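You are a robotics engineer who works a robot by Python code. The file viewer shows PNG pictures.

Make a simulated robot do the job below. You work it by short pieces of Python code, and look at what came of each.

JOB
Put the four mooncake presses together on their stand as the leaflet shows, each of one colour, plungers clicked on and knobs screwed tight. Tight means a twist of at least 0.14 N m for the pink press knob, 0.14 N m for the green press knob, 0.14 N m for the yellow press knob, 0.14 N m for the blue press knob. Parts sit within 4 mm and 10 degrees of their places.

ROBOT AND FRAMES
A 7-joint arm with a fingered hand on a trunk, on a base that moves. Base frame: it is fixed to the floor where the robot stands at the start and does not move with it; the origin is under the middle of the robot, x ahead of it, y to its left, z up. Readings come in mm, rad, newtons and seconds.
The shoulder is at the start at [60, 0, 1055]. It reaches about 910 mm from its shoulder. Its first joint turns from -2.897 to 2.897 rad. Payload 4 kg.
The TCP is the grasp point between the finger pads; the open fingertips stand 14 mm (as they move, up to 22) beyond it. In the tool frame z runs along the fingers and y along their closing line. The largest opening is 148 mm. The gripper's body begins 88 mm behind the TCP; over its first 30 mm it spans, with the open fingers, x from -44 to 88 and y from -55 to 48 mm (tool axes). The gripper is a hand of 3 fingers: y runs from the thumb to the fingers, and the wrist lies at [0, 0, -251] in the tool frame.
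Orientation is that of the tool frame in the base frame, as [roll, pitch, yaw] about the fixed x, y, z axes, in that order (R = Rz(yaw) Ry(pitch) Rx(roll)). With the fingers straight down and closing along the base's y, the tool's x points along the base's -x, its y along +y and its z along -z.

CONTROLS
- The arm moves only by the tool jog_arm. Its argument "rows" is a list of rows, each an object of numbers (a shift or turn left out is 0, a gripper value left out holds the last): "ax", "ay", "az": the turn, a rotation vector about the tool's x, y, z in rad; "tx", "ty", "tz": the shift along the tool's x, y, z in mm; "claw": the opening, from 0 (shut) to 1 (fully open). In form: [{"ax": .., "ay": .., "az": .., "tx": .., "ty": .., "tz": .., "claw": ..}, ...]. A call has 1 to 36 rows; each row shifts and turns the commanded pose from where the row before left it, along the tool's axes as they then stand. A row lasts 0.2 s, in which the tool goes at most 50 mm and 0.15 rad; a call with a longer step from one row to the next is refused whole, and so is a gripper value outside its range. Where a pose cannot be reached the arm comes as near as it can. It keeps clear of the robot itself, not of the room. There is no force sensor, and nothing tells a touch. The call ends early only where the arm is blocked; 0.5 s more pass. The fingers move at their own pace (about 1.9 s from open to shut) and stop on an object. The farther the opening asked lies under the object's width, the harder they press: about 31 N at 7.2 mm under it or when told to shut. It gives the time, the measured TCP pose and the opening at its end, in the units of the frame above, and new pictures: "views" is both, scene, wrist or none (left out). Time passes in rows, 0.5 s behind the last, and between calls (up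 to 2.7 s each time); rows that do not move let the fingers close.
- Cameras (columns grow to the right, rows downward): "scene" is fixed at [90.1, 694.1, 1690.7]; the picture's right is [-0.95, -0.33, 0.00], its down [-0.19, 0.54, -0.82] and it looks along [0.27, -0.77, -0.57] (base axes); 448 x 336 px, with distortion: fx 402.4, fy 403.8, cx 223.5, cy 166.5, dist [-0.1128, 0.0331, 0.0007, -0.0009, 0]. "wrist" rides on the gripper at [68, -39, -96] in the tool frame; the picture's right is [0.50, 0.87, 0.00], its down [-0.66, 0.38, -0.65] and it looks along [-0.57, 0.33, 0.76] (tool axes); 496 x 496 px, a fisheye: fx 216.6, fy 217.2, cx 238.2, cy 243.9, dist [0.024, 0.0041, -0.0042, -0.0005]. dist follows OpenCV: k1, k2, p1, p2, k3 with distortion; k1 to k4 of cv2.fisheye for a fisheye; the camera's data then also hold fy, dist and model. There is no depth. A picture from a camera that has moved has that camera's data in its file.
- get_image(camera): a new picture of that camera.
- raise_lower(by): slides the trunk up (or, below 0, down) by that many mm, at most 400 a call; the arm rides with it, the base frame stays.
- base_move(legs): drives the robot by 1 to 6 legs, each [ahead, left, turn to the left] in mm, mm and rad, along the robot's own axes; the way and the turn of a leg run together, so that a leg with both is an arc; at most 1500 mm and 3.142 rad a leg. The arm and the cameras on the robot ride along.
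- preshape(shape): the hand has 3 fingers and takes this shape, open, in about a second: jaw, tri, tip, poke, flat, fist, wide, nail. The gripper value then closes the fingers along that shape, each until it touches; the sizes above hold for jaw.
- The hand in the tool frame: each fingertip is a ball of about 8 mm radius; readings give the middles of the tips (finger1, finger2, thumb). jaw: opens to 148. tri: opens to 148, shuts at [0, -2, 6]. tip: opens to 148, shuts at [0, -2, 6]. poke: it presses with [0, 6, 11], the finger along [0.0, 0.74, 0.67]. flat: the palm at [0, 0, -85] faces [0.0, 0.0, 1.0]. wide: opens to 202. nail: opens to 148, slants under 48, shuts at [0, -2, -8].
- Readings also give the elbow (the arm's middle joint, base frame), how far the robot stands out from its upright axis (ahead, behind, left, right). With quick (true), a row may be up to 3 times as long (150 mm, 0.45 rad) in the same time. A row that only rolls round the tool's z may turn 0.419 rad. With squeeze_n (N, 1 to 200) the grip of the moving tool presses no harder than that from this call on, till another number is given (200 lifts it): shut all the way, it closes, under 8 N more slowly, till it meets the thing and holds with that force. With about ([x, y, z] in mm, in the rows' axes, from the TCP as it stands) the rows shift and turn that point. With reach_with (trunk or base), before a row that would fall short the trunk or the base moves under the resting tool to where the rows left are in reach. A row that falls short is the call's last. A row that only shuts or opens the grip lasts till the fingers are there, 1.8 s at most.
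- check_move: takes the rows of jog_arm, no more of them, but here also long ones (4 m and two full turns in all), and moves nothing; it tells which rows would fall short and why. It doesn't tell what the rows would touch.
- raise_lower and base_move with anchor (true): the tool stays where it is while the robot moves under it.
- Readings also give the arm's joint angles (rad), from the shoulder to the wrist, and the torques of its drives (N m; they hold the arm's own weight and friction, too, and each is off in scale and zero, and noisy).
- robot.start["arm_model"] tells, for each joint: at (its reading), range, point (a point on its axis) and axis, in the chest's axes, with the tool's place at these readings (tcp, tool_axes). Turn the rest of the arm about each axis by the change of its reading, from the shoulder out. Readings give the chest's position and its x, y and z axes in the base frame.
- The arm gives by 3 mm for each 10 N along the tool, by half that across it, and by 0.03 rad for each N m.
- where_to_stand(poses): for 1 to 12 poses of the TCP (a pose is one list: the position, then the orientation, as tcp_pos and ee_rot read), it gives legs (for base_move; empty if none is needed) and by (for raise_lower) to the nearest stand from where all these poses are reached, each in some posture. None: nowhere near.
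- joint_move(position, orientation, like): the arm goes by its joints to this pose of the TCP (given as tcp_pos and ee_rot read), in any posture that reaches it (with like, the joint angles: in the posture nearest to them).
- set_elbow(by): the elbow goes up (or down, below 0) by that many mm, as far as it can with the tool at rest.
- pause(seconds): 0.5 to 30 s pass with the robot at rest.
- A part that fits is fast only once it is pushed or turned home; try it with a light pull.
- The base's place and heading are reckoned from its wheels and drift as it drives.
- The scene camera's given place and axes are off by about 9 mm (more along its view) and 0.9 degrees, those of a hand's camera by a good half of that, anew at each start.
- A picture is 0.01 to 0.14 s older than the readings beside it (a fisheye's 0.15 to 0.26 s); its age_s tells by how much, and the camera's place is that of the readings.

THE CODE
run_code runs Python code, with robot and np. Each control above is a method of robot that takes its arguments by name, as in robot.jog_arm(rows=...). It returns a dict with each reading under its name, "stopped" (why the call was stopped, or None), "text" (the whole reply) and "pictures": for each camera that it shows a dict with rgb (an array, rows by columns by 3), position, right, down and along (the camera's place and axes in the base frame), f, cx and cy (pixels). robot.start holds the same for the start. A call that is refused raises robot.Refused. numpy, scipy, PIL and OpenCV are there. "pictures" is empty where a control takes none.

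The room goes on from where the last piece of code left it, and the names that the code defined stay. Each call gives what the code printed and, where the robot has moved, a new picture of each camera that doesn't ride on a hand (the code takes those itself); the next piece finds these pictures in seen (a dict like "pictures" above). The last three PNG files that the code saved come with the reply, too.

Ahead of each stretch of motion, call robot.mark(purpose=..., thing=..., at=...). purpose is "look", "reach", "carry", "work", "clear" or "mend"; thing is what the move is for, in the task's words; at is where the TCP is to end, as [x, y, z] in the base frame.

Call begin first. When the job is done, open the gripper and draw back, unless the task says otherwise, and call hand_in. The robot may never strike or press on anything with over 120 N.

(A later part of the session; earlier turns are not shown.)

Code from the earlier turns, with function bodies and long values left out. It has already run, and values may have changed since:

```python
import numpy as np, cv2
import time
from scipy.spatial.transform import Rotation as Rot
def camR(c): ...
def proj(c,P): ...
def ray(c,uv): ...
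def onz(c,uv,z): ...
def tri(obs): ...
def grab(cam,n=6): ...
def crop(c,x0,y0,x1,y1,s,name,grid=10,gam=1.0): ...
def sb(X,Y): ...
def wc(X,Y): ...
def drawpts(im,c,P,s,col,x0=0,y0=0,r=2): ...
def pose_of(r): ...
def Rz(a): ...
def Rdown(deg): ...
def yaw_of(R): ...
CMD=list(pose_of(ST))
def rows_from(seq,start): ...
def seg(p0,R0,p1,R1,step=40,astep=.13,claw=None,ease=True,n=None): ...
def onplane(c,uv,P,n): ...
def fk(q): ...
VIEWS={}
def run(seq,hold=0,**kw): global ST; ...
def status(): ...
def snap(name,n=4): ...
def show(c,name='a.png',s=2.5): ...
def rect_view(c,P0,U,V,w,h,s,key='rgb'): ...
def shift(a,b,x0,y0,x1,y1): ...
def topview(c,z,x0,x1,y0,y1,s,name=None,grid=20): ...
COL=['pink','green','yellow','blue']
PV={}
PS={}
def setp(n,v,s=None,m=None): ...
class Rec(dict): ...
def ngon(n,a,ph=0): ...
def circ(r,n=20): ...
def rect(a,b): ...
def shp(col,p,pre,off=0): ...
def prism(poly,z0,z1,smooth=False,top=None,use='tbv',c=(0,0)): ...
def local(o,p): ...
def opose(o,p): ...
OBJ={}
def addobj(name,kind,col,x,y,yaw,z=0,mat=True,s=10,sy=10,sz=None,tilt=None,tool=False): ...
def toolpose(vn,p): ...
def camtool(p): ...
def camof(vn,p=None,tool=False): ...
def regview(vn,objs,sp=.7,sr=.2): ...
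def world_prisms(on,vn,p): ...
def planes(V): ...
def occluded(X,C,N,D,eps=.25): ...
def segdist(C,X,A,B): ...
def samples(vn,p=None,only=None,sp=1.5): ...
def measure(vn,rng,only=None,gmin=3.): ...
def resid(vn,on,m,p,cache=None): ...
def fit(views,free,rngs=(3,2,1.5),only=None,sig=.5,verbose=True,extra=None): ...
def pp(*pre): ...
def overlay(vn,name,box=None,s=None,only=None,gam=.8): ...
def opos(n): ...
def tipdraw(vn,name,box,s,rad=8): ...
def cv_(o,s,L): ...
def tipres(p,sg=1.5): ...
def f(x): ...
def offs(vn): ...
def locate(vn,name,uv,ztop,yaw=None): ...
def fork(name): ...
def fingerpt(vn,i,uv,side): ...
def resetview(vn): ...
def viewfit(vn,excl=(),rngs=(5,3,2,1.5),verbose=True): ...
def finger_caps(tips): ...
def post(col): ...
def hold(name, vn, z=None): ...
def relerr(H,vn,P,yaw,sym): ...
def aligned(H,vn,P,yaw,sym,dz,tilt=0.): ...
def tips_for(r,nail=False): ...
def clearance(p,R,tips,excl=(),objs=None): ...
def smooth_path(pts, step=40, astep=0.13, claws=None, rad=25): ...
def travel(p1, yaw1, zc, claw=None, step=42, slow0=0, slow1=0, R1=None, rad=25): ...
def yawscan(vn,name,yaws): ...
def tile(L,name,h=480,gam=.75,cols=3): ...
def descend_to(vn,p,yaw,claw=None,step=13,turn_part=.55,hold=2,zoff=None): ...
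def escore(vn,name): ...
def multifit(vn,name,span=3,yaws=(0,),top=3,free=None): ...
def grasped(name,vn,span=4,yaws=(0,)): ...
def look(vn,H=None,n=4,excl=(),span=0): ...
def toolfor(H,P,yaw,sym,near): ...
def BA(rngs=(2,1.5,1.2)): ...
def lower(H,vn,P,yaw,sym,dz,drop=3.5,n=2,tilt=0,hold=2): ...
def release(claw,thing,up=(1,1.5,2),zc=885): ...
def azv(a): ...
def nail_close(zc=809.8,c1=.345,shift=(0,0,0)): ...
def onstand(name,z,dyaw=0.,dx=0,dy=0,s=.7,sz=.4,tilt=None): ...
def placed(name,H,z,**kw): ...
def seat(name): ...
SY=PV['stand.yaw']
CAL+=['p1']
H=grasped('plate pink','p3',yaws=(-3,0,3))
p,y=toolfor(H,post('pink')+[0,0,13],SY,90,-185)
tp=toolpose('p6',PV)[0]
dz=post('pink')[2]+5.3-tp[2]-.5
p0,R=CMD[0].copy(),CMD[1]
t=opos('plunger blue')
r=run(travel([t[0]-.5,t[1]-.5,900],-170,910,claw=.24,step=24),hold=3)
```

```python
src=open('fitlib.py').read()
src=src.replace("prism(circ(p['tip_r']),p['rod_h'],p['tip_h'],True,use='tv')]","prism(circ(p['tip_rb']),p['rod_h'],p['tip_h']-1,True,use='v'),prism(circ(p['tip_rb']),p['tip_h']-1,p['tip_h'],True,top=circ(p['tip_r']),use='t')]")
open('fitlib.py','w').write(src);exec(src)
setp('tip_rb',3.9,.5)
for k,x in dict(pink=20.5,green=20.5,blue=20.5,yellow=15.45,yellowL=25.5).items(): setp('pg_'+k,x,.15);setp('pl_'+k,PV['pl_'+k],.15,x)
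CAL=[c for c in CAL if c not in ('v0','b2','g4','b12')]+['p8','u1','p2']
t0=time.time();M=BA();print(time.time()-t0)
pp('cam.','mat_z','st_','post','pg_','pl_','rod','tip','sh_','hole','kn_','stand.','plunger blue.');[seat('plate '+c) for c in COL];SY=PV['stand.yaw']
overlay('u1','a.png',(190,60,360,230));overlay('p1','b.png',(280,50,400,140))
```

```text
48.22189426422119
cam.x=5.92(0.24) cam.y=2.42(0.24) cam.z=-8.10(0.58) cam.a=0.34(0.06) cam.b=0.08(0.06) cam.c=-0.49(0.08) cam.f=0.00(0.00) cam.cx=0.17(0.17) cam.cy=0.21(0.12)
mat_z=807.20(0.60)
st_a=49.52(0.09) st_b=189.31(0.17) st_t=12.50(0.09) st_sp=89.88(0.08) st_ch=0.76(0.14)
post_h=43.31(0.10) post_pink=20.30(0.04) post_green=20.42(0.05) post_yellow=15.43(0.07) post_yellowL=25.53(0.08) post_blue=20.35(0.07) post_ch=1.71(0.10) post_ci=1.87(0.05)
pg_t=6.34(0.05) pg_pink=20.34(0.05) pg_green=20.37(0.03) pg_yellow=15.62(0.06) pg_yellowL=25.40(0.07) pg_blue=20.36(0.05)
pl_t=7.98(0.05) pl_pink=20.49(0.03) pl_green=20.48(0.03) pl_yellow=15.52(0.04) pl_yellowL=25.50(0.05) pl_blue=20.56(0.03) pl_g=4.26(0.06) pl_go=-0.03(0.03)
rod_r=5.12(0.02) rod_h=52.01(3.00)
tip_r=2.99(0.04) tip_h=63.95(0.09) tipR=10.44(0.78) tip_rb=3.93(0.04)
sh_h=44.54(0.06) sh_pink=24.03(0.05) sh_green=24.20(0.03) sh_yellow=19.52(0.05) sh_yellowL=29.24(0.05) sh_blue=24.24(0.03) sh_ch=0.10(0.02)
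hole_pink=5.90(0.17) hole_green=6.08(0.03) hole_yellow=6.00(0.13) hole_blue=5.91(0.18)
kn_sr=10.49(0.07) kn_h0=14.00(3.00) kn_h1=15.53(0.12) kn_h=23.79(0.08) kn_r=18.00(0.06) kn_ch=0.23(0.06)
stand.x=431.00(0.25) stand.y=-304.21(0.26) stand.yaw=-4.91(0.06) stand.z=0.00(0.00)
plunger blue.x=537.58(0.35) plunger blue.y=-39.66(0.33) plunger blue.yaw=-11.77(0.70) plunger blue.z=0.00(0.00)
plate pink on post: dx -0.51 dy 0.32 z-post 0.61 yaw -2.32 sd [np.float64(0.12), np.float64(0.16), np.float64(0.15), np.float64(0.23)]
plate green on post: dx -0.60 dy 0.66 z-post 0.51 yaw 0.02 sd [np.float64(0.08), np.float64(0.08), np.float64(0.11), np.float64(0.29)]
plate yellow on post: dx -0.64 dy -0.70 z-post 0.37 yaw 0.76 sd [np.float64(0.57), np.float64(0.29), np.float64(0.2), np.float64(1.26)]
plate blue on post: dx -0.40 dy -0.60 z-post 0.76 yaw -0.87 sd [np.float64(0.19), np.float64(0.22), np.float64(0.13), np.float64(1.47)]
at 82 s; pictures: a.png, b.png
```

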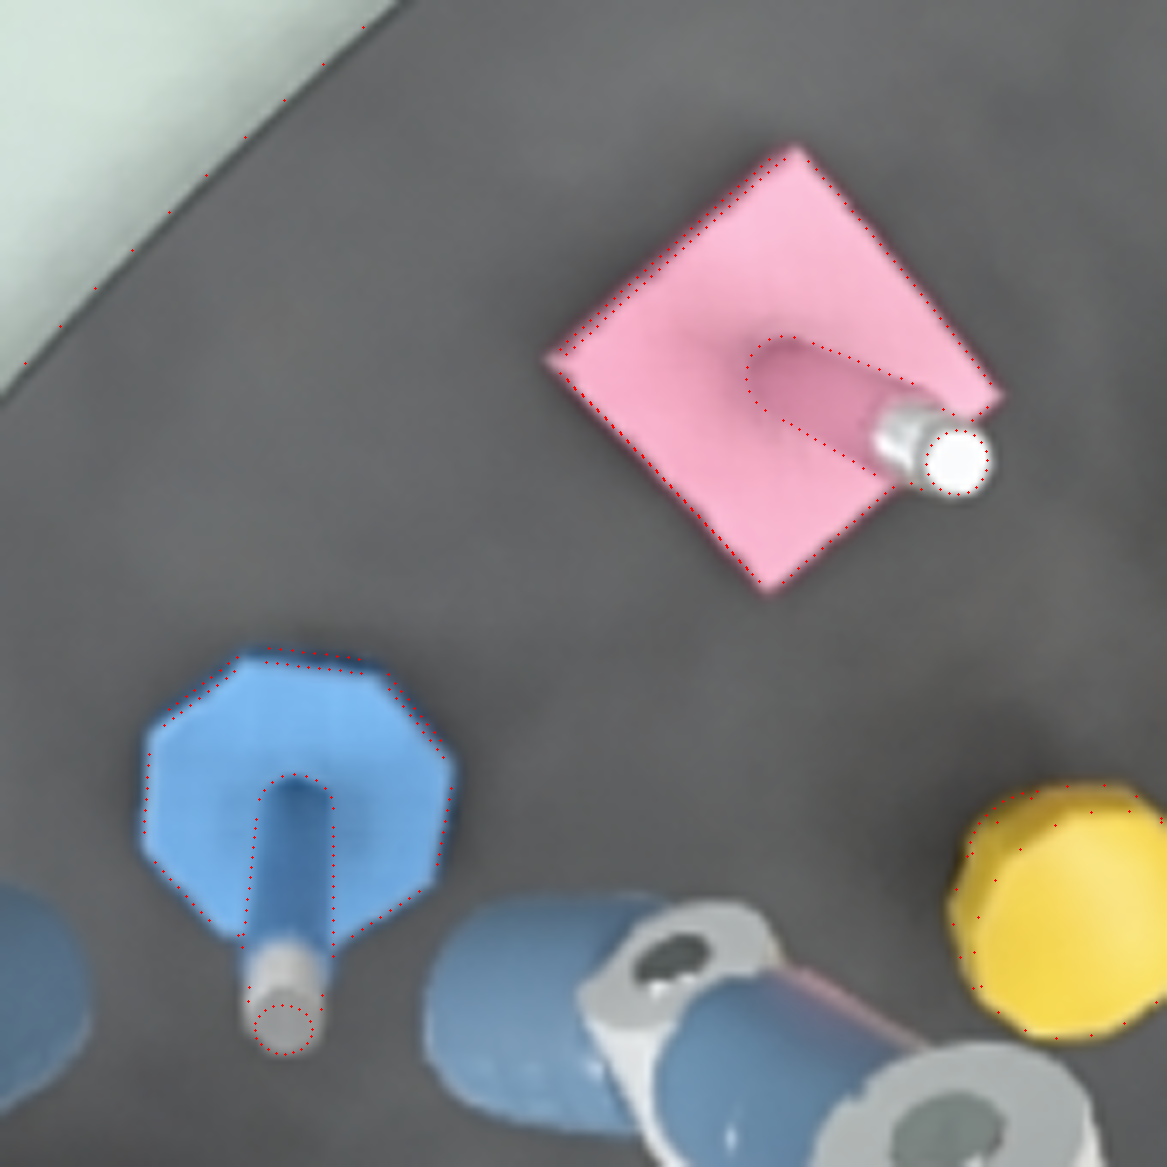

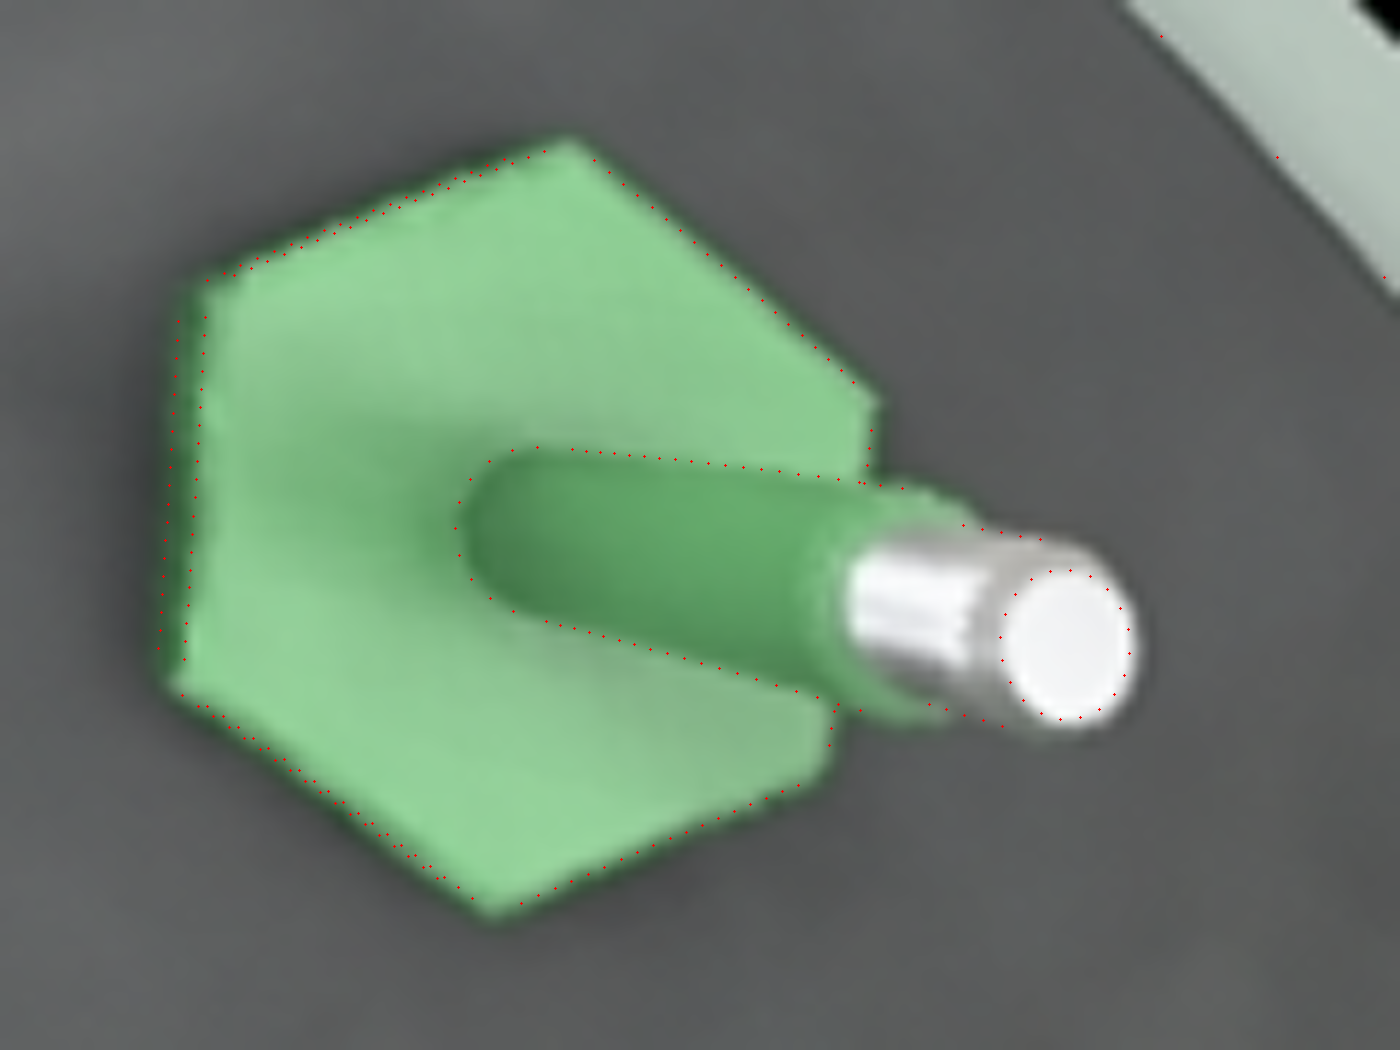

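```python
src=open('fitlib.py').read()
src=src.replace("        m['m']=uv+n*d[:,None];","""        eid=m['IA']*1000+m['IB'];D_=uv[:,None,:]-uv[None,:,:];al=np.abs(np.einsum('ijk,ik->ij',D_,tg));ac=np.abs(np.einsum('ijk,ik->ij',D_,n))
        near=((al<1.3)&(ac<2.1)&(eid[:,None]!=eid[None,:])&(np.abs(n@n.T)>.95)).any(1);m['near']=near
        m['m']=uv+n*d[:,None];""")
src=src.replace("w=m['w']/(1+(r/c)**2)/sig**2","w=m['w']*np.where(m['near'],.08,1)/(1+(r/c)**2)/sig**2")
open('fitlib.py','w').write(src);exec(src)
setp('sh_ch',.85,.1);setp('sh_h',45.7,1);setp('kn_ch',.6,.2);setp('pg_t',7,1)
M=BA();pp('cam.','mat_z','st_','post','pg_','pl_','rod','tip','sh_','hole','kn_','stand.','plunger blue.');[seat('plate '+c) for c in COL];SY=PV['stand.yaw']
t=opos('plunger blue')
r=descend_to('u1',[t[0],t[1],836],-170,claw=.15,turn_part=.3,step=16,hold=1,zoff=0);print(r['fingertips'])
look('u2',excl=['plunger blue']);print(toolpose('u2',PV)[0],t);overlay('u2','a.png',(120,140,360,340))
```

```text
cam.x=5.89(0.24) cam.y=2.42(0.24) cam.z=-7.87(0.59) cam.a=0.33(0.06) cam.b=0.09(0.06) cam.c=-0.50(0.08) cam.f=0.00(0.00) cam.cx=0.21(0.18) cam.cy=0.10(0.13)
mat_z=807.17(0.61)
st_a=49.57(0.10) st_b=189.36(0.17) st_t=12.53(0.10) st_sp=89.89(0.09) st_ch=0.98(0.17)
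post_h=43.18(0.14) post_pink=20.33(0.04) post_green=20.46(0.05) post_yellow=15.47(0.08) post_yellowL=25.52(0.09) post_blue=20.39(0.07) post_ch=1.62(0.14) post_ci=1.91(0.06)
pg_t=6.38(0.06) pg_pink=20.33(0.06) pg_green=20.36(0.04) pg_yellow=15.63(0.07) pg_yellowL=25.43(0.07) pg_blue=20.34(0.06)
pl_t=7.97(0.05) pl_pink=20.51(0.03) pl_green=20.49(0.03) pl_yellow=15.53(0.04) pl_yellowL=25.50(0.06) pl_blue=20.59(0.04) pl_g=4.29(0.07) pl_go=-0.08(0.04)
rod_r=5.13(0.02) rod_h=52.02(3.00)
tip_r=3.00(0.04) tip_h=63.99(0.10) tipR=10.46(0.78) tip_rb=3.92(0.04)
sh_h=45.08(0.07) sh_pink=24.27(0.07) sh_green=24.25(0.04) sh_yellow=19.32(0.07) sh_yellowL=29.25(0.07) sh_blue=24.29(0.04) sh_ch=0.87(0.03)
hole_pink=6.06(0.14) hole_green=6.21(0.03) hole_yellow=5.94(0.11) hole_blue=6.04(0.12)
kn_sr=10.49(0.07) kn_h0=14.00(3.00) kn_h1=15.59(0.12) kn_h=23.83(0.08) kn_r=18.01(0.06) kn_ch=0.26(0.06)
stand.x=431.03(0.25) stand.y=-304.16(0.26) stand.yaw=-4.90(0.06) stand.z=0.00(0.00)
plunger blue.x=537.57(0.36) plunger blue.y=-39.73(0.34) plunger blue.yaw=-12.02(0.80) plunger blue.z=0.00(0.00)
plate pink on post: dx -0.60 dy 0.17 z-post 0.61 yaw -2.63 sd [np.float64(0.17), np.float64(0.18), np.float64(0.21), np.float64(0.4)]
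plate green on post: dx -0.58 dy 0.66 z-post 0.54 yaw 0.01 sd [np.float64(0.1), np.float64(0.09), np.float64(0.13), np.float64(0.29)]
plate yellow on post: dx -0.59 dy -0.74 z-post 0.49 yaw 0.71 sd [np.float64(0.58), np.float64(0.3), np.float64(0.21), np.float64(1.31)]
plate blue on post: dx -0.42 dy -0.59 z-post 0.85 yaw -0.88 sd [np.float64(0.21), np.float64(0.23), np.float64(0.14), np.float64(1.47)]
t 83.8 tcp [536.5 -38.2 835.3] err [-1.747  1.014 -0.7  ] yaw -170.03 rerr [-0.306 -0.215  0.003] w 22.6 q [-1.286, 1.042, -1.082, 1.637, 1.009, 1.117, 1.309] tau [-0.28, -14.67, -4.63, -2.46, -0.14, 0.1, 0.03] chest [59.5, -319.4, 1054.1]
[[17.3, 10.0, 5.5], [-15.9, 10.3, 6.6], [0.4, -18.9, 6.1]]
u2 n 989 med|r| 0.16; 
[536.147 -39.81  837.91 ] [537.568 -39.728 807.169]
at 84 s; pictures: scene, a.png
```

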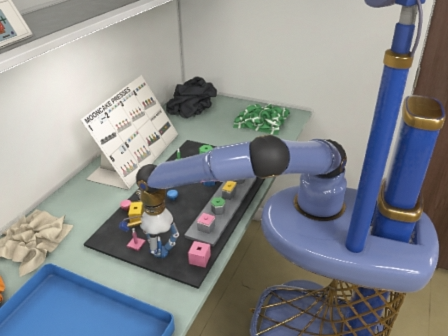

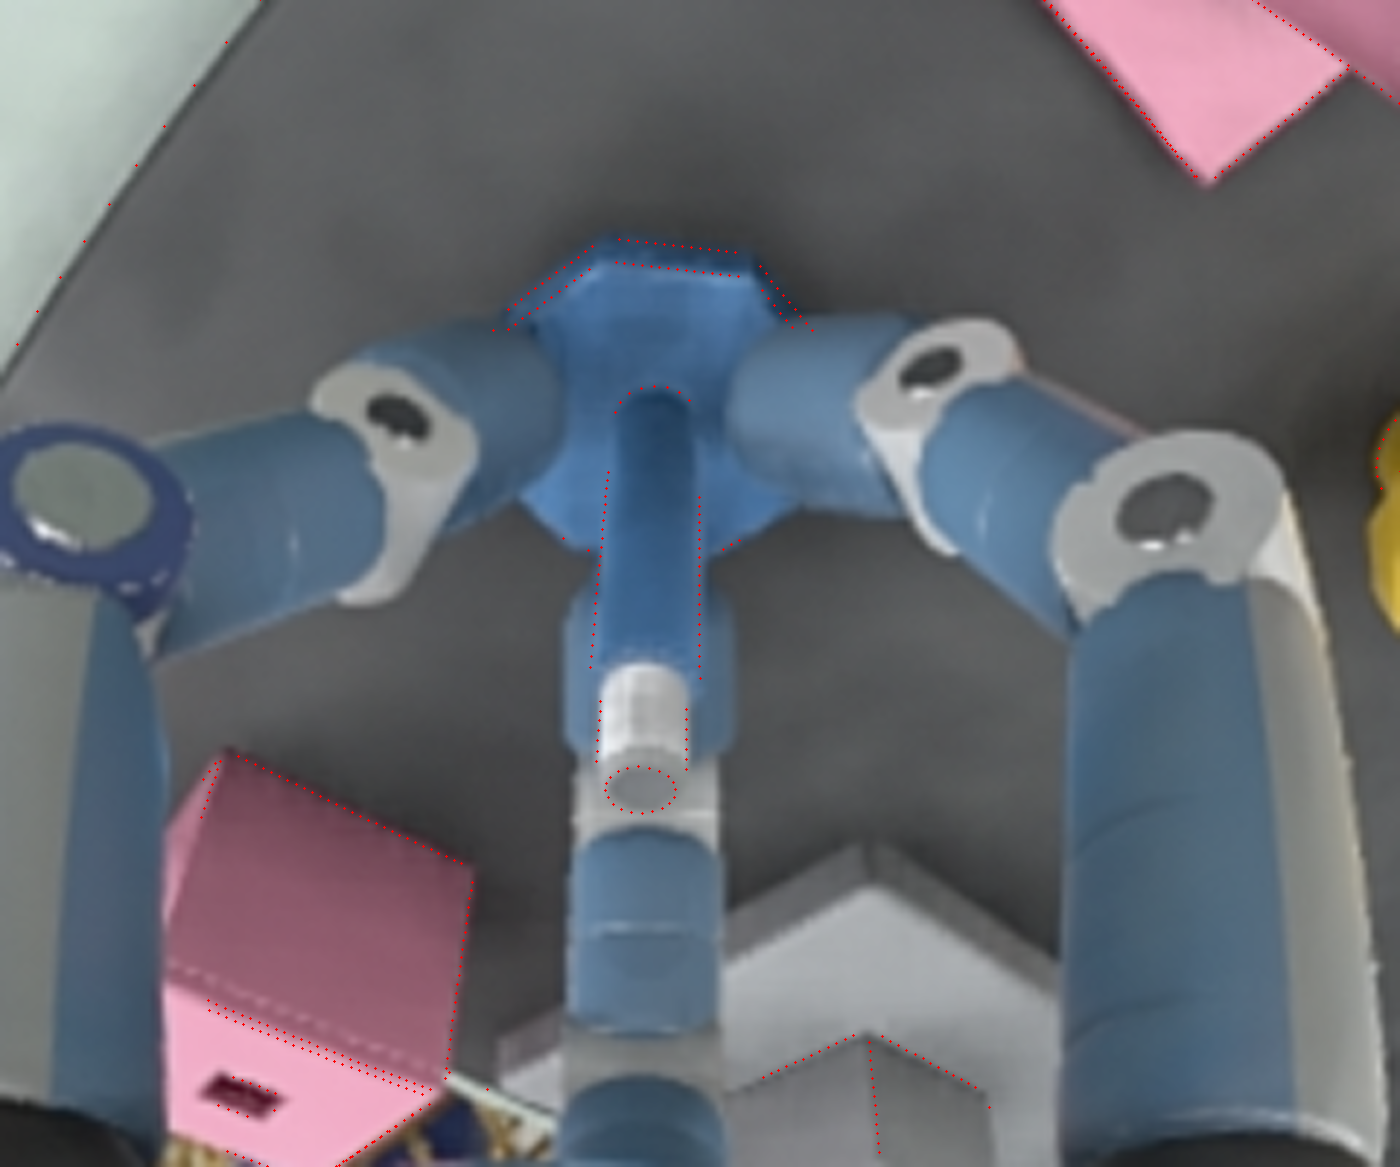

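```python
src=open('fitlib.py').read()
src=src.replace("return [prism(shp(c,p,'pg'),0,p['pg_t']),","return [prism(shp(c,p,'pg'),0,p['pg_t']-p['pg_ch']),prism(shp(c,p,'pg'),p['pg_t']-p['pg_ch'],p['pg_t'],top=shp(c,p,'pg',-p['pg_ch']),use='t'),")
open('fitlib.py','w').write(src);exec(src)
setp('pg_ch',.5,.2)
for k,x in dict(pink=20.5,green=20.5,blue=20.5,yellow=15.5,yellowL=25.5).items(): setp('pg_'+k,x,.1)
setp('pg_t',6.7,.6)
ST=robot.pause(seconds=.5);status()
look('u3');print(toolpose('u3',PV)[0],VIEWS['u3']['p0'],VIEWS['u2']['p0']);pp('u3.','u2.','u1.','p8.','p6.')
```

```text
t 84.3 tcp [536.1 -38.1 835.4] err [-2.147  1.114 -0.6  ] yaw -170.03 rerr [-0.286 -0.328  0.003] w 22.9 q [-1.286, 1.042, -1.082, 1.639, 1.011, 1.115, 1.309] tau [0.09, -14.39, -4.59, -2.57, -0.09, 0.11, 0.1] chest [59.4, -319.4, 1054.0]
u3 n 1316 med|r| 0.20; 
[536.097 -39.542 834.776] [536.313 -38.116 835.328] [536.66  -38.175 835.216]
u3.dx=-0.22(0.04) u3.ax=0.02(0.02) u3.dy=-1.43(0.04) u3.ay=-0.01(0.03) u3.dz=-0.55(0.06) u3.az=0.07(0.02)
u2.dx=-0.51(0.04) u2.ax=-0.05(0.02) u2.dy=-1.64(0.04) u2.ay=-0.06(0.03) u2.dz=2.69(0.07) u2.az=0.08(0.02)
u1.dx=0.05(0.38) u1.ax=-0.02(0.06) u1.dy=-0.35(0.36) u1.ay=-0.02(0.07) u1.dz=-0.26(0.23) u1.az=0.07(0.05)
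p8.dx=0.66(0.34) p8.ax=0.11(0.06) p8.dy=0.51(0.33) p8.ay=-0.01(0.07) p8.dz=-1.08(0.21) p8.az=-0.02(0.05)
p6.dx=0.41(0.06) p6.ax=0.12(0.02) p6.dy=-0.31(0.05) p6.ay=0.25(0.04) p6.dz=0.86(0.06) p6.az=-0.10(0.01)
at 84 s; pictures: scene
```

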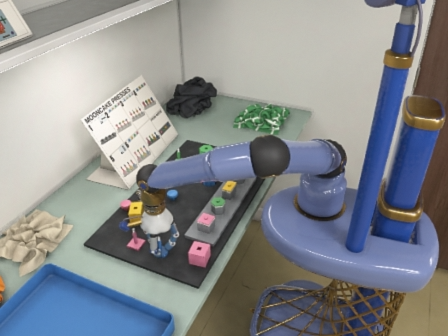

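```python
for k in 'xyz': PS['p2.d'+k]=2.5
p=CMD[0]+[1.6,0,-.5]
r=run([(p,CMD[1],None),(p,CMD[1],0.)],hold=3,squeeze_n=15);print(r['fingertips'])
H=grasped('plunger blue','u4',span=2,yaws=(-3,0,3));overlay('u4','a.png',(140,160,330,330))
robot.mark(purpose='carry',thing='blue plunger',at=list(post('blue')+[0,0,36]))
r=run(seg(*CMD,CMD[0]+[0,0,24],CMD[1],step=10,ease=False),hold=3);print(r['fingertips'])
look('u5',H,span=1);overlay('u5','b.png',(140,160,330,330))
```

```text
t 86.2 tcp [537.3 -37.7 835.5] err [-2.547  1.514  0.   ] yaw -170.03 rerr [-0.286 -0.328  0.003] w 6.4 q [-1.285, 1.044, -1.082, 1.634, 1.011, 1.117, 1.311] tau [0.19, -14.62, -4.52, -2.6, -0.09, 0.11, 0.12] chest [59.4, -319.4, 1054.0]
[[9.9, 6.5, 5.9], [-8.9, 5.6, 4.3], [0.0, -9.3, 5.2]]
u4 n 1122 med|r| 0.19; 
scores [0.6, 0.6, 0.66] plunger blue.x=538.26(0.11) plunger blue.y=-39.87(0.09) plunger blue.yaw=-8.61(1.93) plunger blue.z=0.00(0.00)
H plunger blue.x=-0.88(0.00) H plunger blue.y=0.84(0.00) H plunger blue.yaw=161.37(0.00) H plunger blue.z=-27.31(0.00) H plunger blue.rx=0.00(0.00) H plunger blue.ry=0.00(0.00)
t 87.5 tcp [539.  -37.5 859.9] err [-0.847  1.714  0.4  ] yaw -170.03 rerr [-0.286 -0.328  0.003] w 6.3 q [-1.297, 1.014, -1.121, 1.618, 0.981, 1.164, 1.326] tau [0.24, -14.14, -4.72, -2.9, -0.07, 0.11, 0.12] chest [59.4, -319.4, 1053.4]
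[[9.9, 6.5, 5.9], [-8.9, 5.6, 4.3], [0.0, -9.3, 5.2]]
u5 n 1248 med|r| 0.17; 
scores [0.54, 0.54, 0.6] H plunger blue.x=-0.21(0.23) H plunger blue.y=1.22(0.17) H plunger blue.yaw=158.30(1.02) H plunger blue.z=-27.74(0.68) H plunger blue.rx=0.21(0.27) H plunger blue.ry=-0.60(0.50)
at 88 s; pictures: scene, a.png, b.png
```

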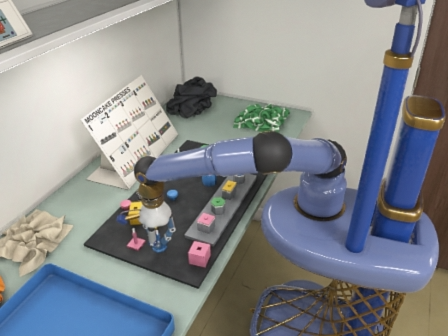

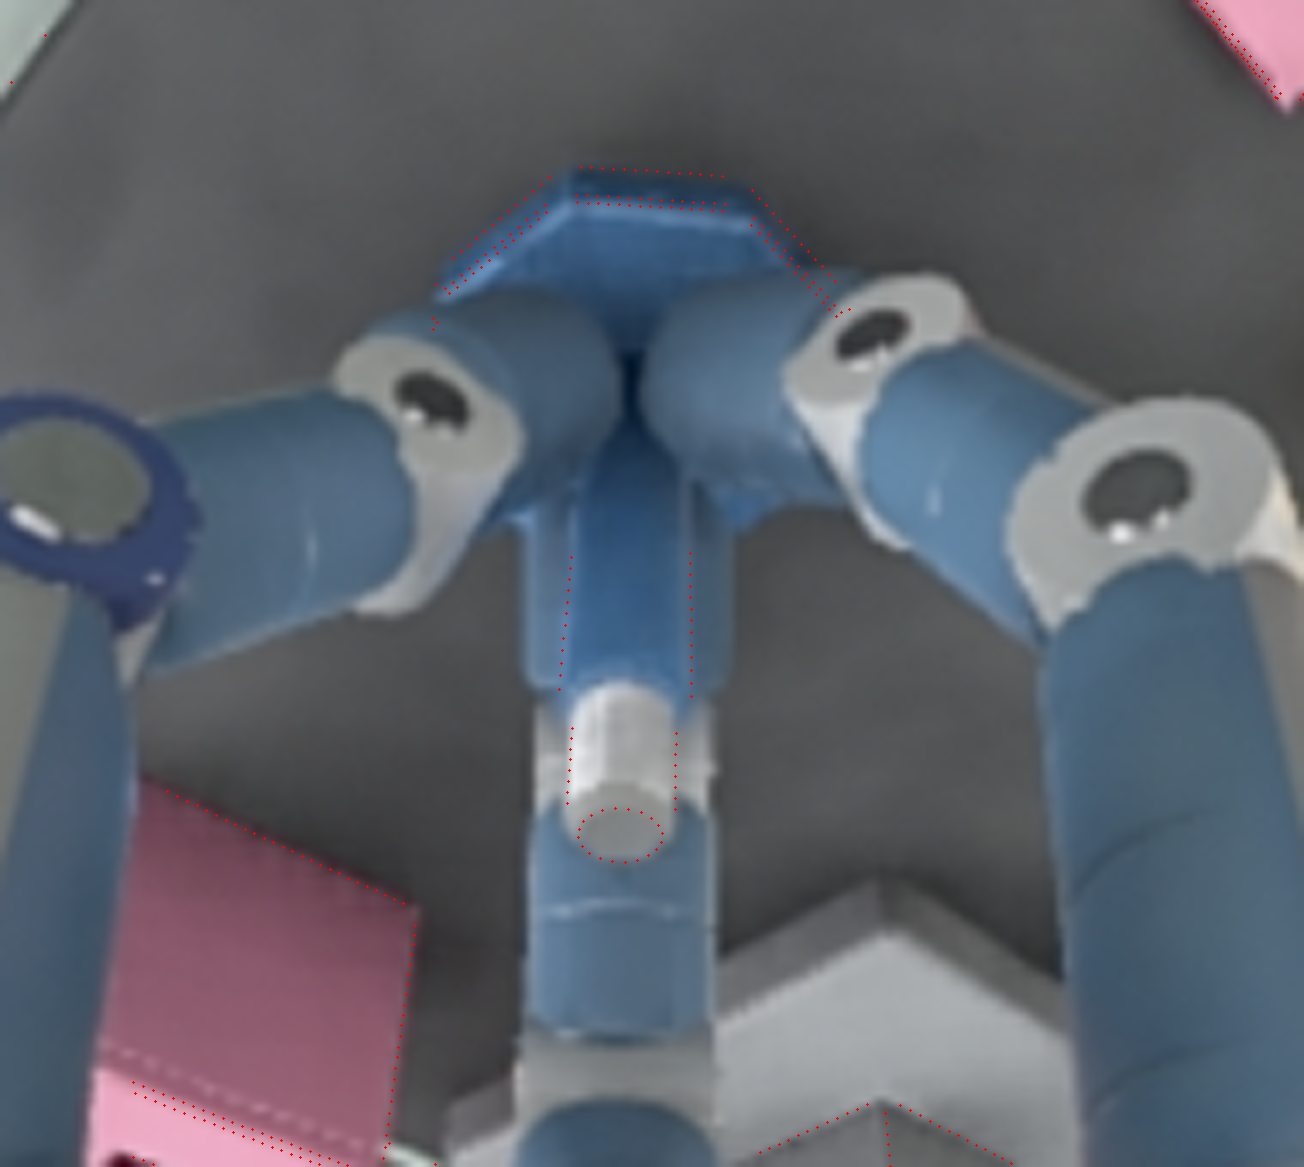

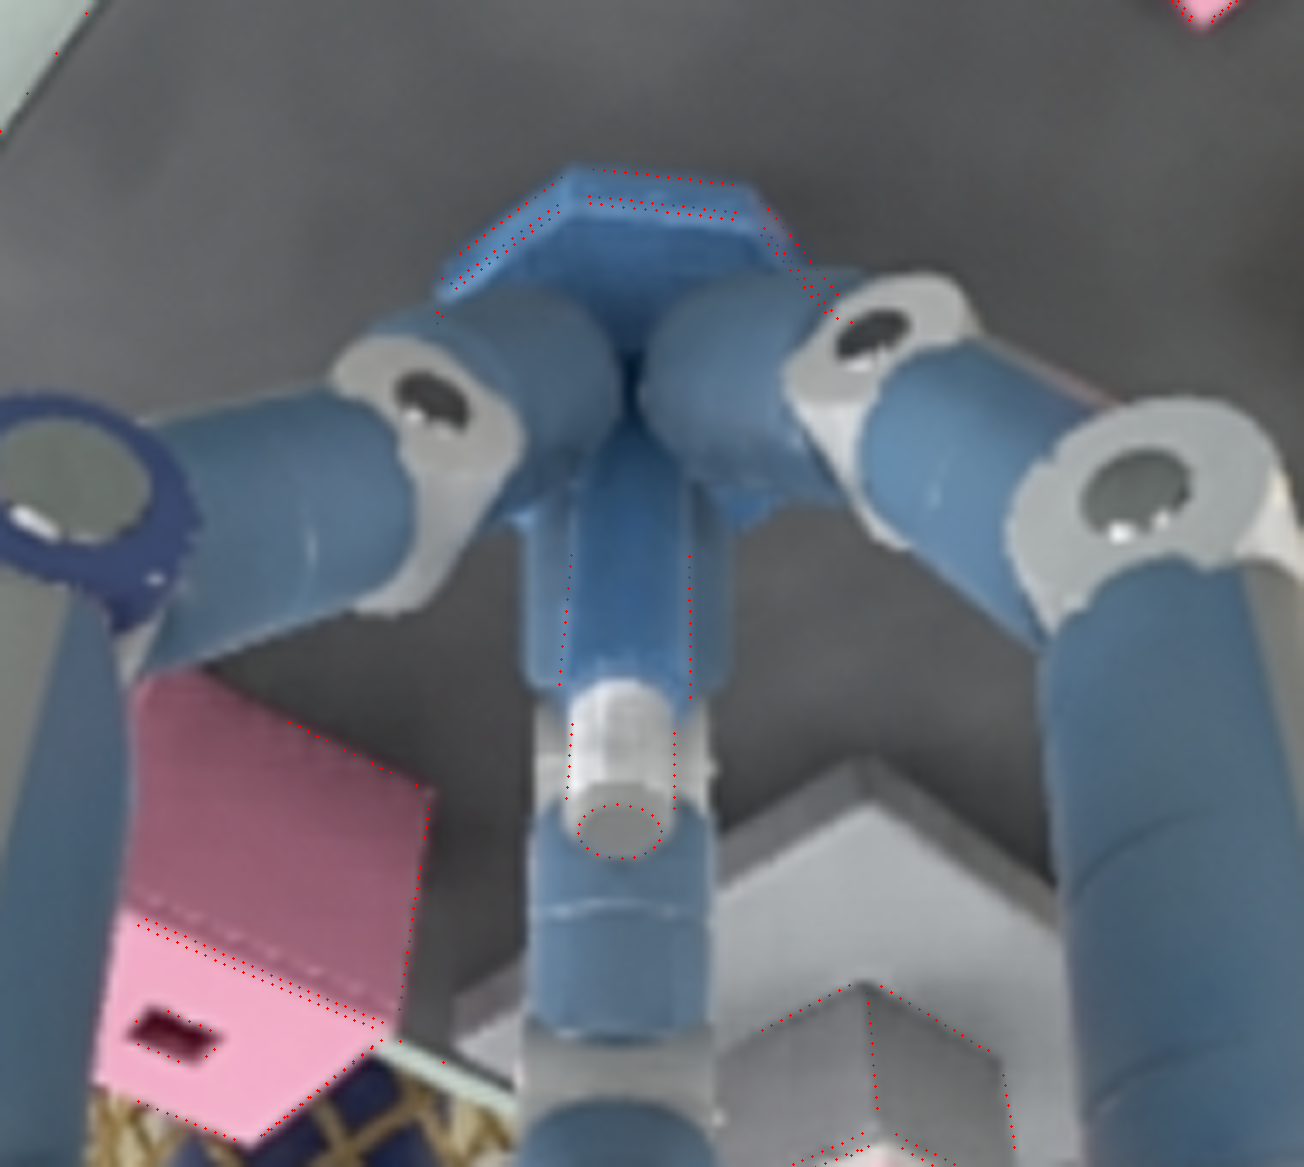

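```python
src=open('fitlib.py').read()
src=src.replace("e=np.array(t)+(np.array(t)-j)*.12","e=np.array(t)+(np.array(t)-j)*(.12+.2*(1-nail))").replace("(j,e,11.5)","(j,e,11.8)")
open('fitlib.py','w').write(src);exec(src)
def top_of(name,h):
    R,t=opose(OBJ[name],PV);return t+[0,0,h],np.degrees(np.arctan2(R[1,0],R[0,0]))
setp(H+'.z',-27.4,.3);setp(H+'.yaw',158.1,1.5);fit(['u5'],[H+'.'],rngs=(1.5,1.2),only=[H]);pp(H+'.')
P,py=top_of('plate blue',PV['pl_t']);print(P,py)
p,y=toolfor(H,P+[0,0,11],(py+SY)/2,45,-165);print(p,y)
r=run(travel(p-[0,1,0],y,912,rad=18),hold=3);print(r['elbow'])
look('u6',H,excl=['plate blue']);fit(['u6'],['plate blue.'],rngs=(1.5,1.2),only=['plate blue']);seat('plate blue')
P,py=top_of('plate blue',PV['pl_t']);relerr(H,'u6',P,py,45);overlay('u6','a.png');overlay('u6','b.png',(160,130,310,260))
```

```text
u5 n 149 med|r| 0.26; 
H plunger blue.x=-0.31(0.15) H plunger blue.y=1.19(0.14) H plunger blue.yaw=158.21(0.84) H plunger blue.z=-27.46(0.29) H plunger blue.rx=0.32(0.18) H plunger blue.ry=-0.78(0.27)
[ 419.031 -439.053  859.169] -5.780762850184781
[ 418.401 -437.997  897.625] -163.54863535972942
t 90.8 tcp [ 417.4 -438.   898.3] err [-1.001  0.997  0.675] yaw -163.79 rerr [-0.023 -0.246 -0.237] w 6.3 q [-0.777, 0.511, -1.339, 2.313, 0.702, 0.831, 0.237] tau [-0.35, -6.03, -2.24, -3.47, -0.11, 0.09, 0.13] chest [58.6, -320.3, 1054.8]
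[265.6, -227.9, 1343.0]
u6 n 1247 med|r| 0.21; 
u6 n 151 med|r| 0.33; 
H plunger blue.x=-0.44(0.17) H plunger blue.y=1.18(0.15) H plunger blue.yaw=158.70(0.98) H plunger blue.z=-27.37(0.29) H plunger blue.rx=0.06(0.20) H plunger blue.ry=-1.13(0.27)
u6 n 105 med|r| 0.48; 
plate blue on post: dx -0.56 dy -0.69 z-post 0.25 yaw -0.93 sd [np.float64(0.2), np.float64(0.21), np.float64(0.39), np.float64(1.36)]
part-target [-0.095 -0.315 11.948] yaw err 0.75 tilt [-0.425  0.74 ]
at 91 s; pictures: scene, a.png, b.png
```

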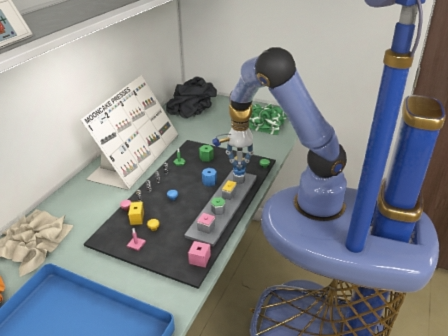

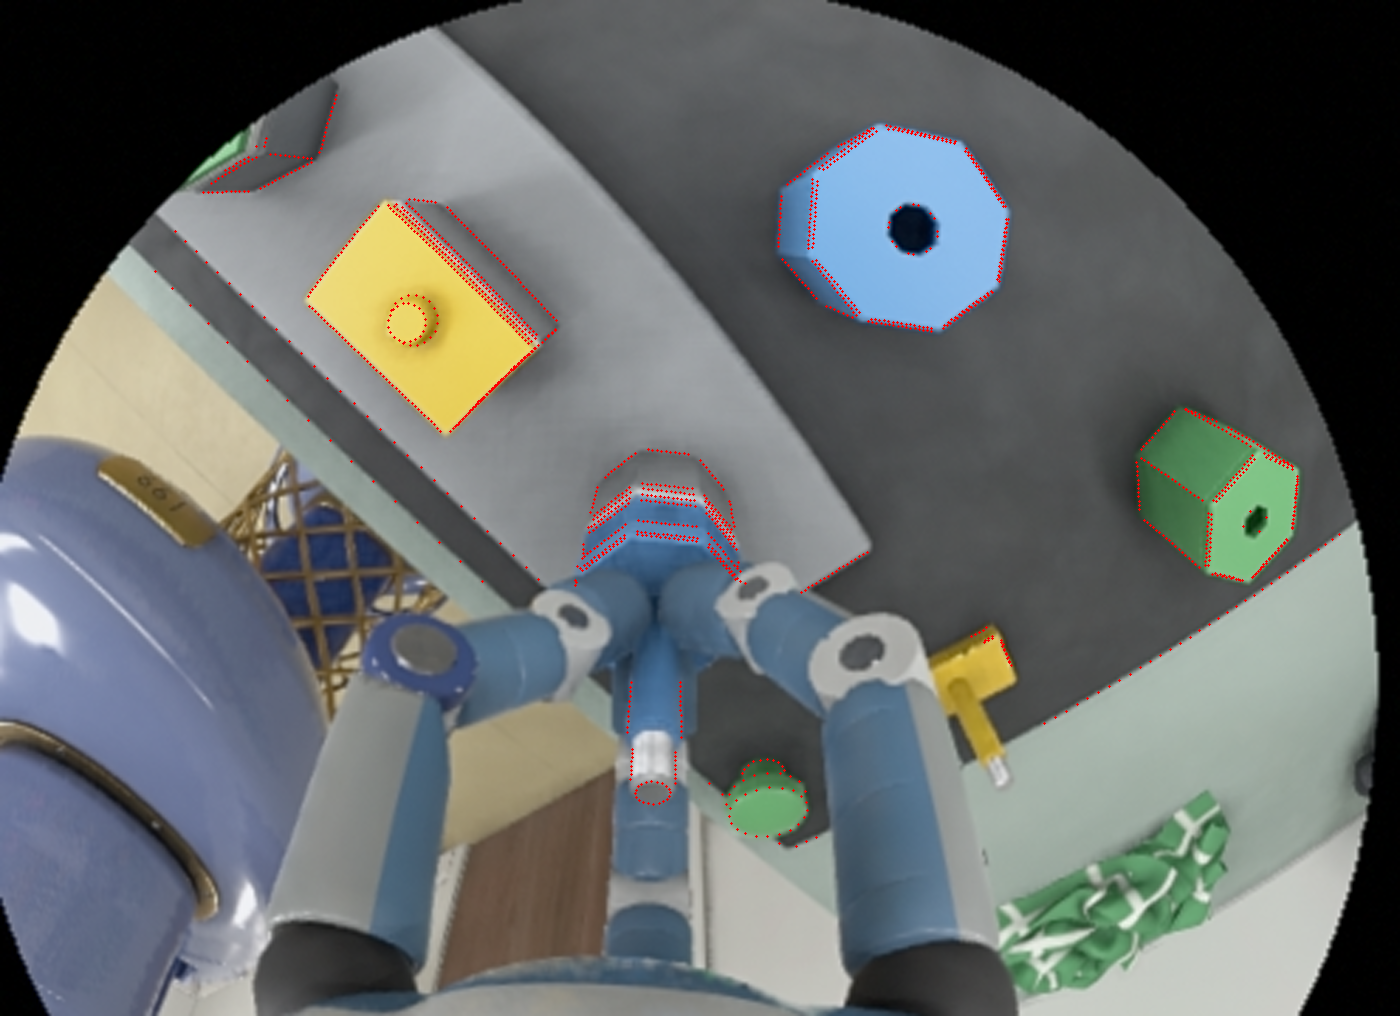

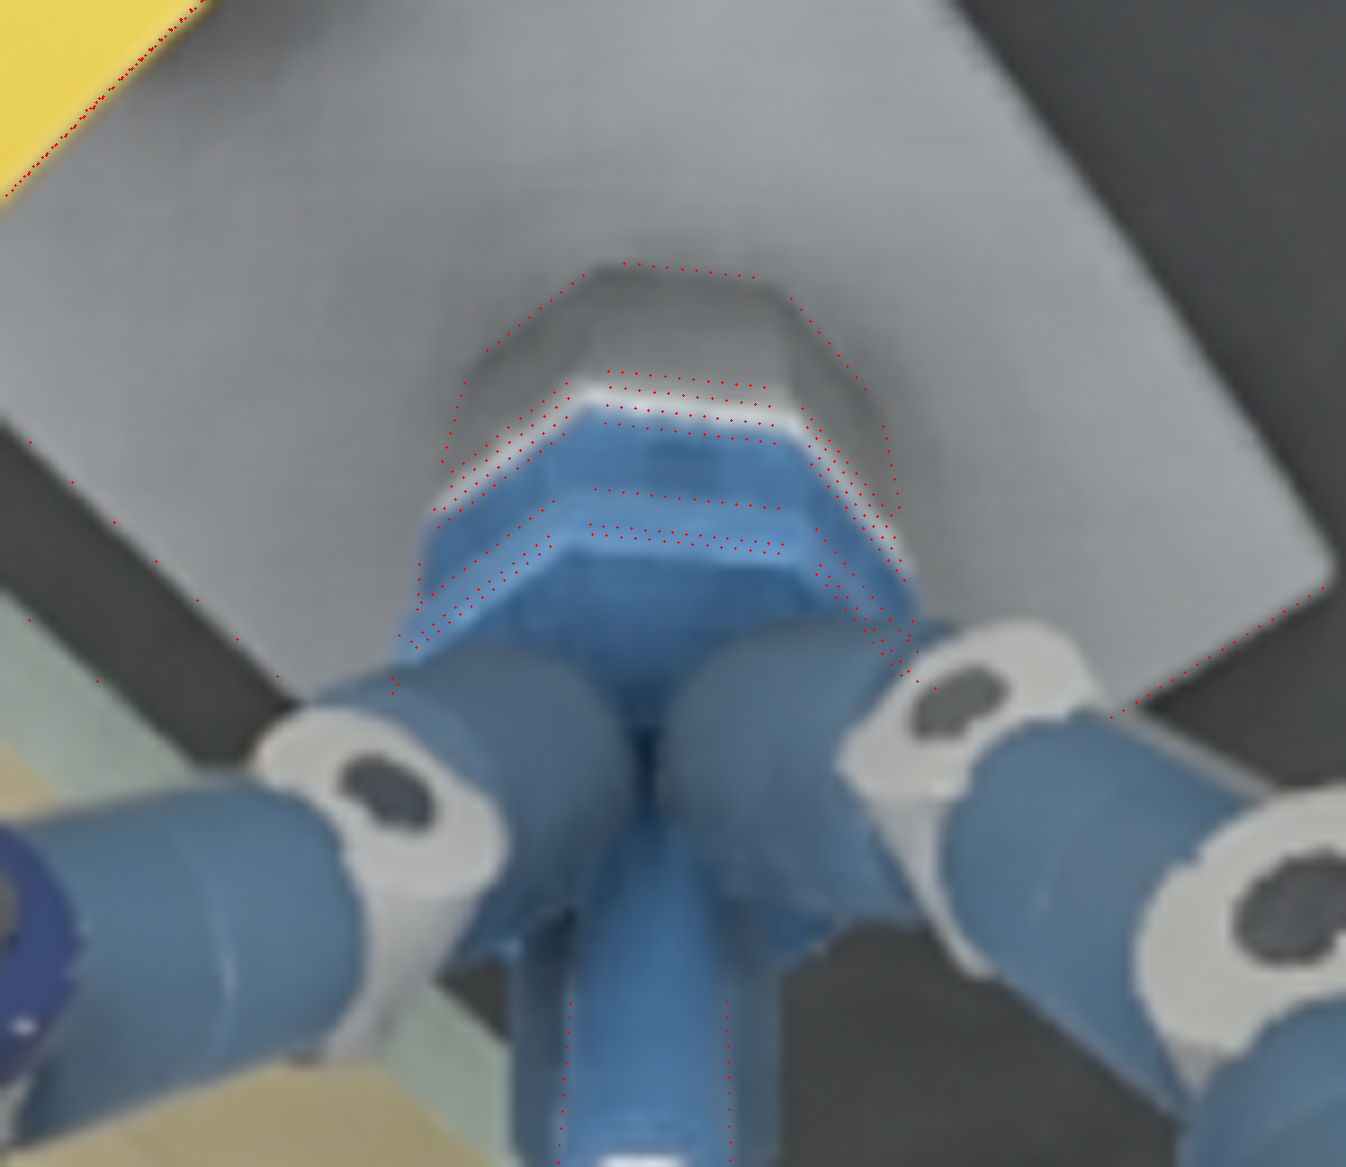

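```python
def jac(q):
    p0,R0=fk(q);J=np.zeros((6,7))
    for i in range(7):
        qq=np.array(q,float);qq[i]+=1e-4;p,R=fk(qq);J[:3,i]=(p-p0)/1e-4/1000;J[3:,i]=Rot.from_matrix(R@R0.T).as_rotvec()/1e-4
    return J
def force(r,ref):
    J=jac(r['joint angles']);d=np.array(r['joint torques'])-np.array(ref['joint torques']);w=1/np.array([.35,.45,.35,.3,.12,.12,.04])
    F=np.linalg.lstsq(-J[:3].T*w[:,None],d*w,rcond=None)[0];return F
def lower(H,vn,P,yaw,sym,dz,drop=3.5,n=2,tilt=0,hold=3):
    p,R=aligned(H,vn,P,yaw,sym,dz,tilt);mid=np.array([p[0],p[1],max(CMD[0][2]-drop,p[2])])
    return run([(mid,R,None)]+(seg(mid,R,p,R,n=n,ease=False) if mid[2]-p[2]>.2 else []),hold=hold)
REF=ST
r=lower(H,'u6',P+[.2,.2,0],(py+SY)/2,45,0,drop=4,n=3);print('F',force(r,REF))
look('u7',H,excl=['plate blue']);relerr(H,'u7',P,py,45);overlay('u7','b.png',(160,130,310,260))
```

```text
part-target [-0.295 -0.515 11.948] yaw err 0.29 tilt [-0.425  0.74 ]
t 92.3 tcp [ 418.5 -437.3  887.4] err [-0.201  1.177  1.723] yaw -163.67 rerr [ 0.025 -0.411  0.163] w 6.5 q [-0.737, 0.524, -1.292, 2.321, 0.735, 0.805, 0.213] tau [-0.28, -6.48, -0.99, -2.35, 0.04, 0.08, 0.06] chest [58.2, -320.2, 1054.9]
F [-0.614 -0.544  5.521]
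u7 n 1254 med|r| 0.23; 
u7 n 155 med|r| 0.37; 
H plunger blue.x=-1.81(0.15) H plunger blue.y=0.39(0.13) H plunger blue.yaw=158.36(0.94) H plunger blue.z=-27.33(0.29) H plunger blue.rx=-1.27(0.19) H plunger blue.ry=0.83(0.28)
part-target [1.653 1.392 1.47 ] yaw err 0.45 tilt [ 1.421 -0.823]
at 92 s; pictures: scene, b.png
```

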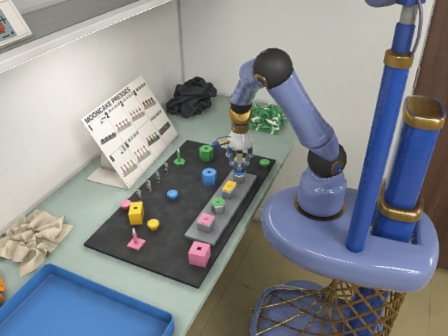

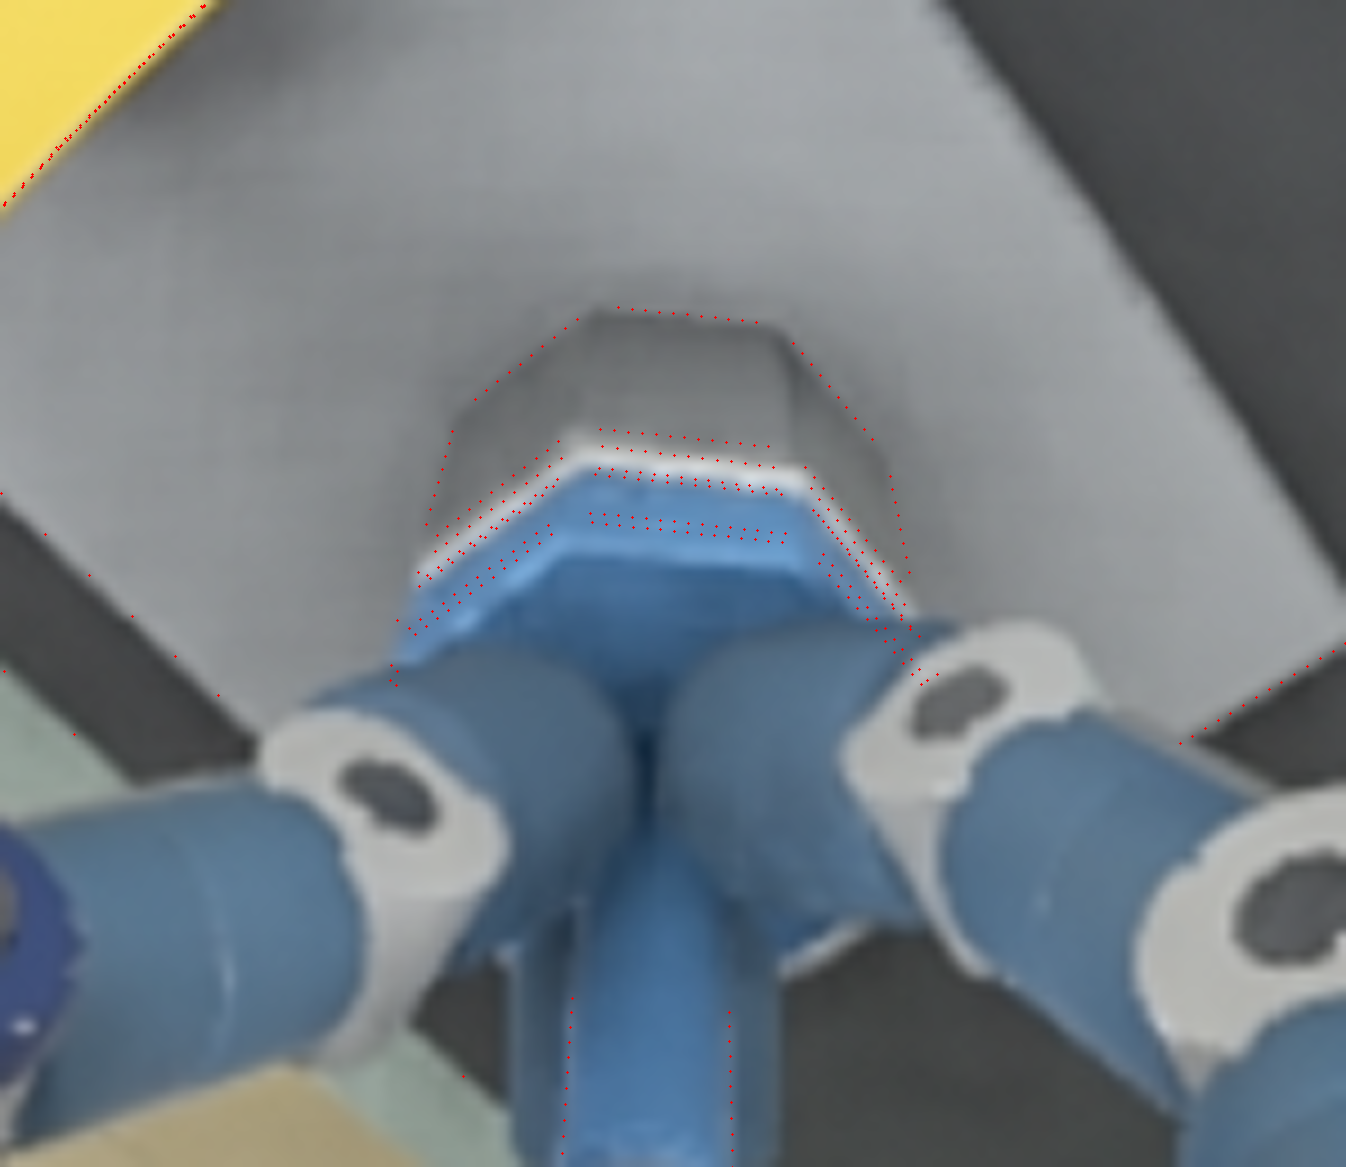

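```python
setp(H+'.x',-.35,.3);setp(H+'.y',1.19,.3);setp(H+'.yaw',158.4,1);setp(H+'.rx',.2,.5);setp(H+'.ry',-.9,.5);setp(H+'.z',-27.4,.3)
robot.mark(purpose='work',thing='blue plunger',at=[418,-437,885])
def zvis(vn,excl=()):
    look(vn,excl=excl,n=2);return toolpose(vn,PV)[0]
print(toolpose('u7',PV)[0])
for i in range(2):
    r=run([(CMD[0]+[0,0,-1.5],CMD[1],None),(CMD[0]+[0,0,-3],CMD[1],None)],hold=2);print('F',force(r,REF),r['fingertips'],zvis('u8_%d'%i,['plate blue']))
tile([VIEWS[k]['rgb'][140:300,160:310] for k in ('u7','u8_0','u8_1')],'a.png',h=560)
```

```text
[ 418.497 -437.87   887.358]
t 93.2 tcp [ 418.6 -437.3  887.2] err [-0.101  1.177  4.523] yaw -163.73 rerr [-0.086 -0.443  0.105] w 6.8 q [-0.733, 0.524, -1.288, 2.321, 0.737, 0.803, 0.209] tau [-0.09, -5.2, -0.18, -0.8, -0.01, -0.04, 0.11] chest [57.3, -321.0, 1054.8]
u8_0 n 1240 med|r| 0.21; 
F [-0.536  0.09  13.308] [[10.0, 4.8, 5.3], [-8.9, 5.6, 4.3], [0.0, -9.3, 5.2]] [ 418.49  -437.795  887.118]
t 94.1 tcp [ 418.5 -437.3  887. ] err [-0.201  1.177  7.323] yaw -163.73 rerr [-0.07  -0.498  0.105] w 7.3 q [-0.73, 0.524, -1.285, 2.321, 0.738, 0.803, 0.209] tau [0.15, -4.06, 0.74, 0.04, -0.07, -0.14, 0.12] chest [57.1, -320.9, 1054.8]
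u8_1 n 1246 med|r| 0.21; 
F [-0.742  0.545 19.238] [[10.0, 4.8, 5.3], [-8.9, 5.6, 4.3], [0.0, -9.3, 5.2]] [ 418.489 -437.832  886.971]
at 94 s; pictures: scene, a.png
```

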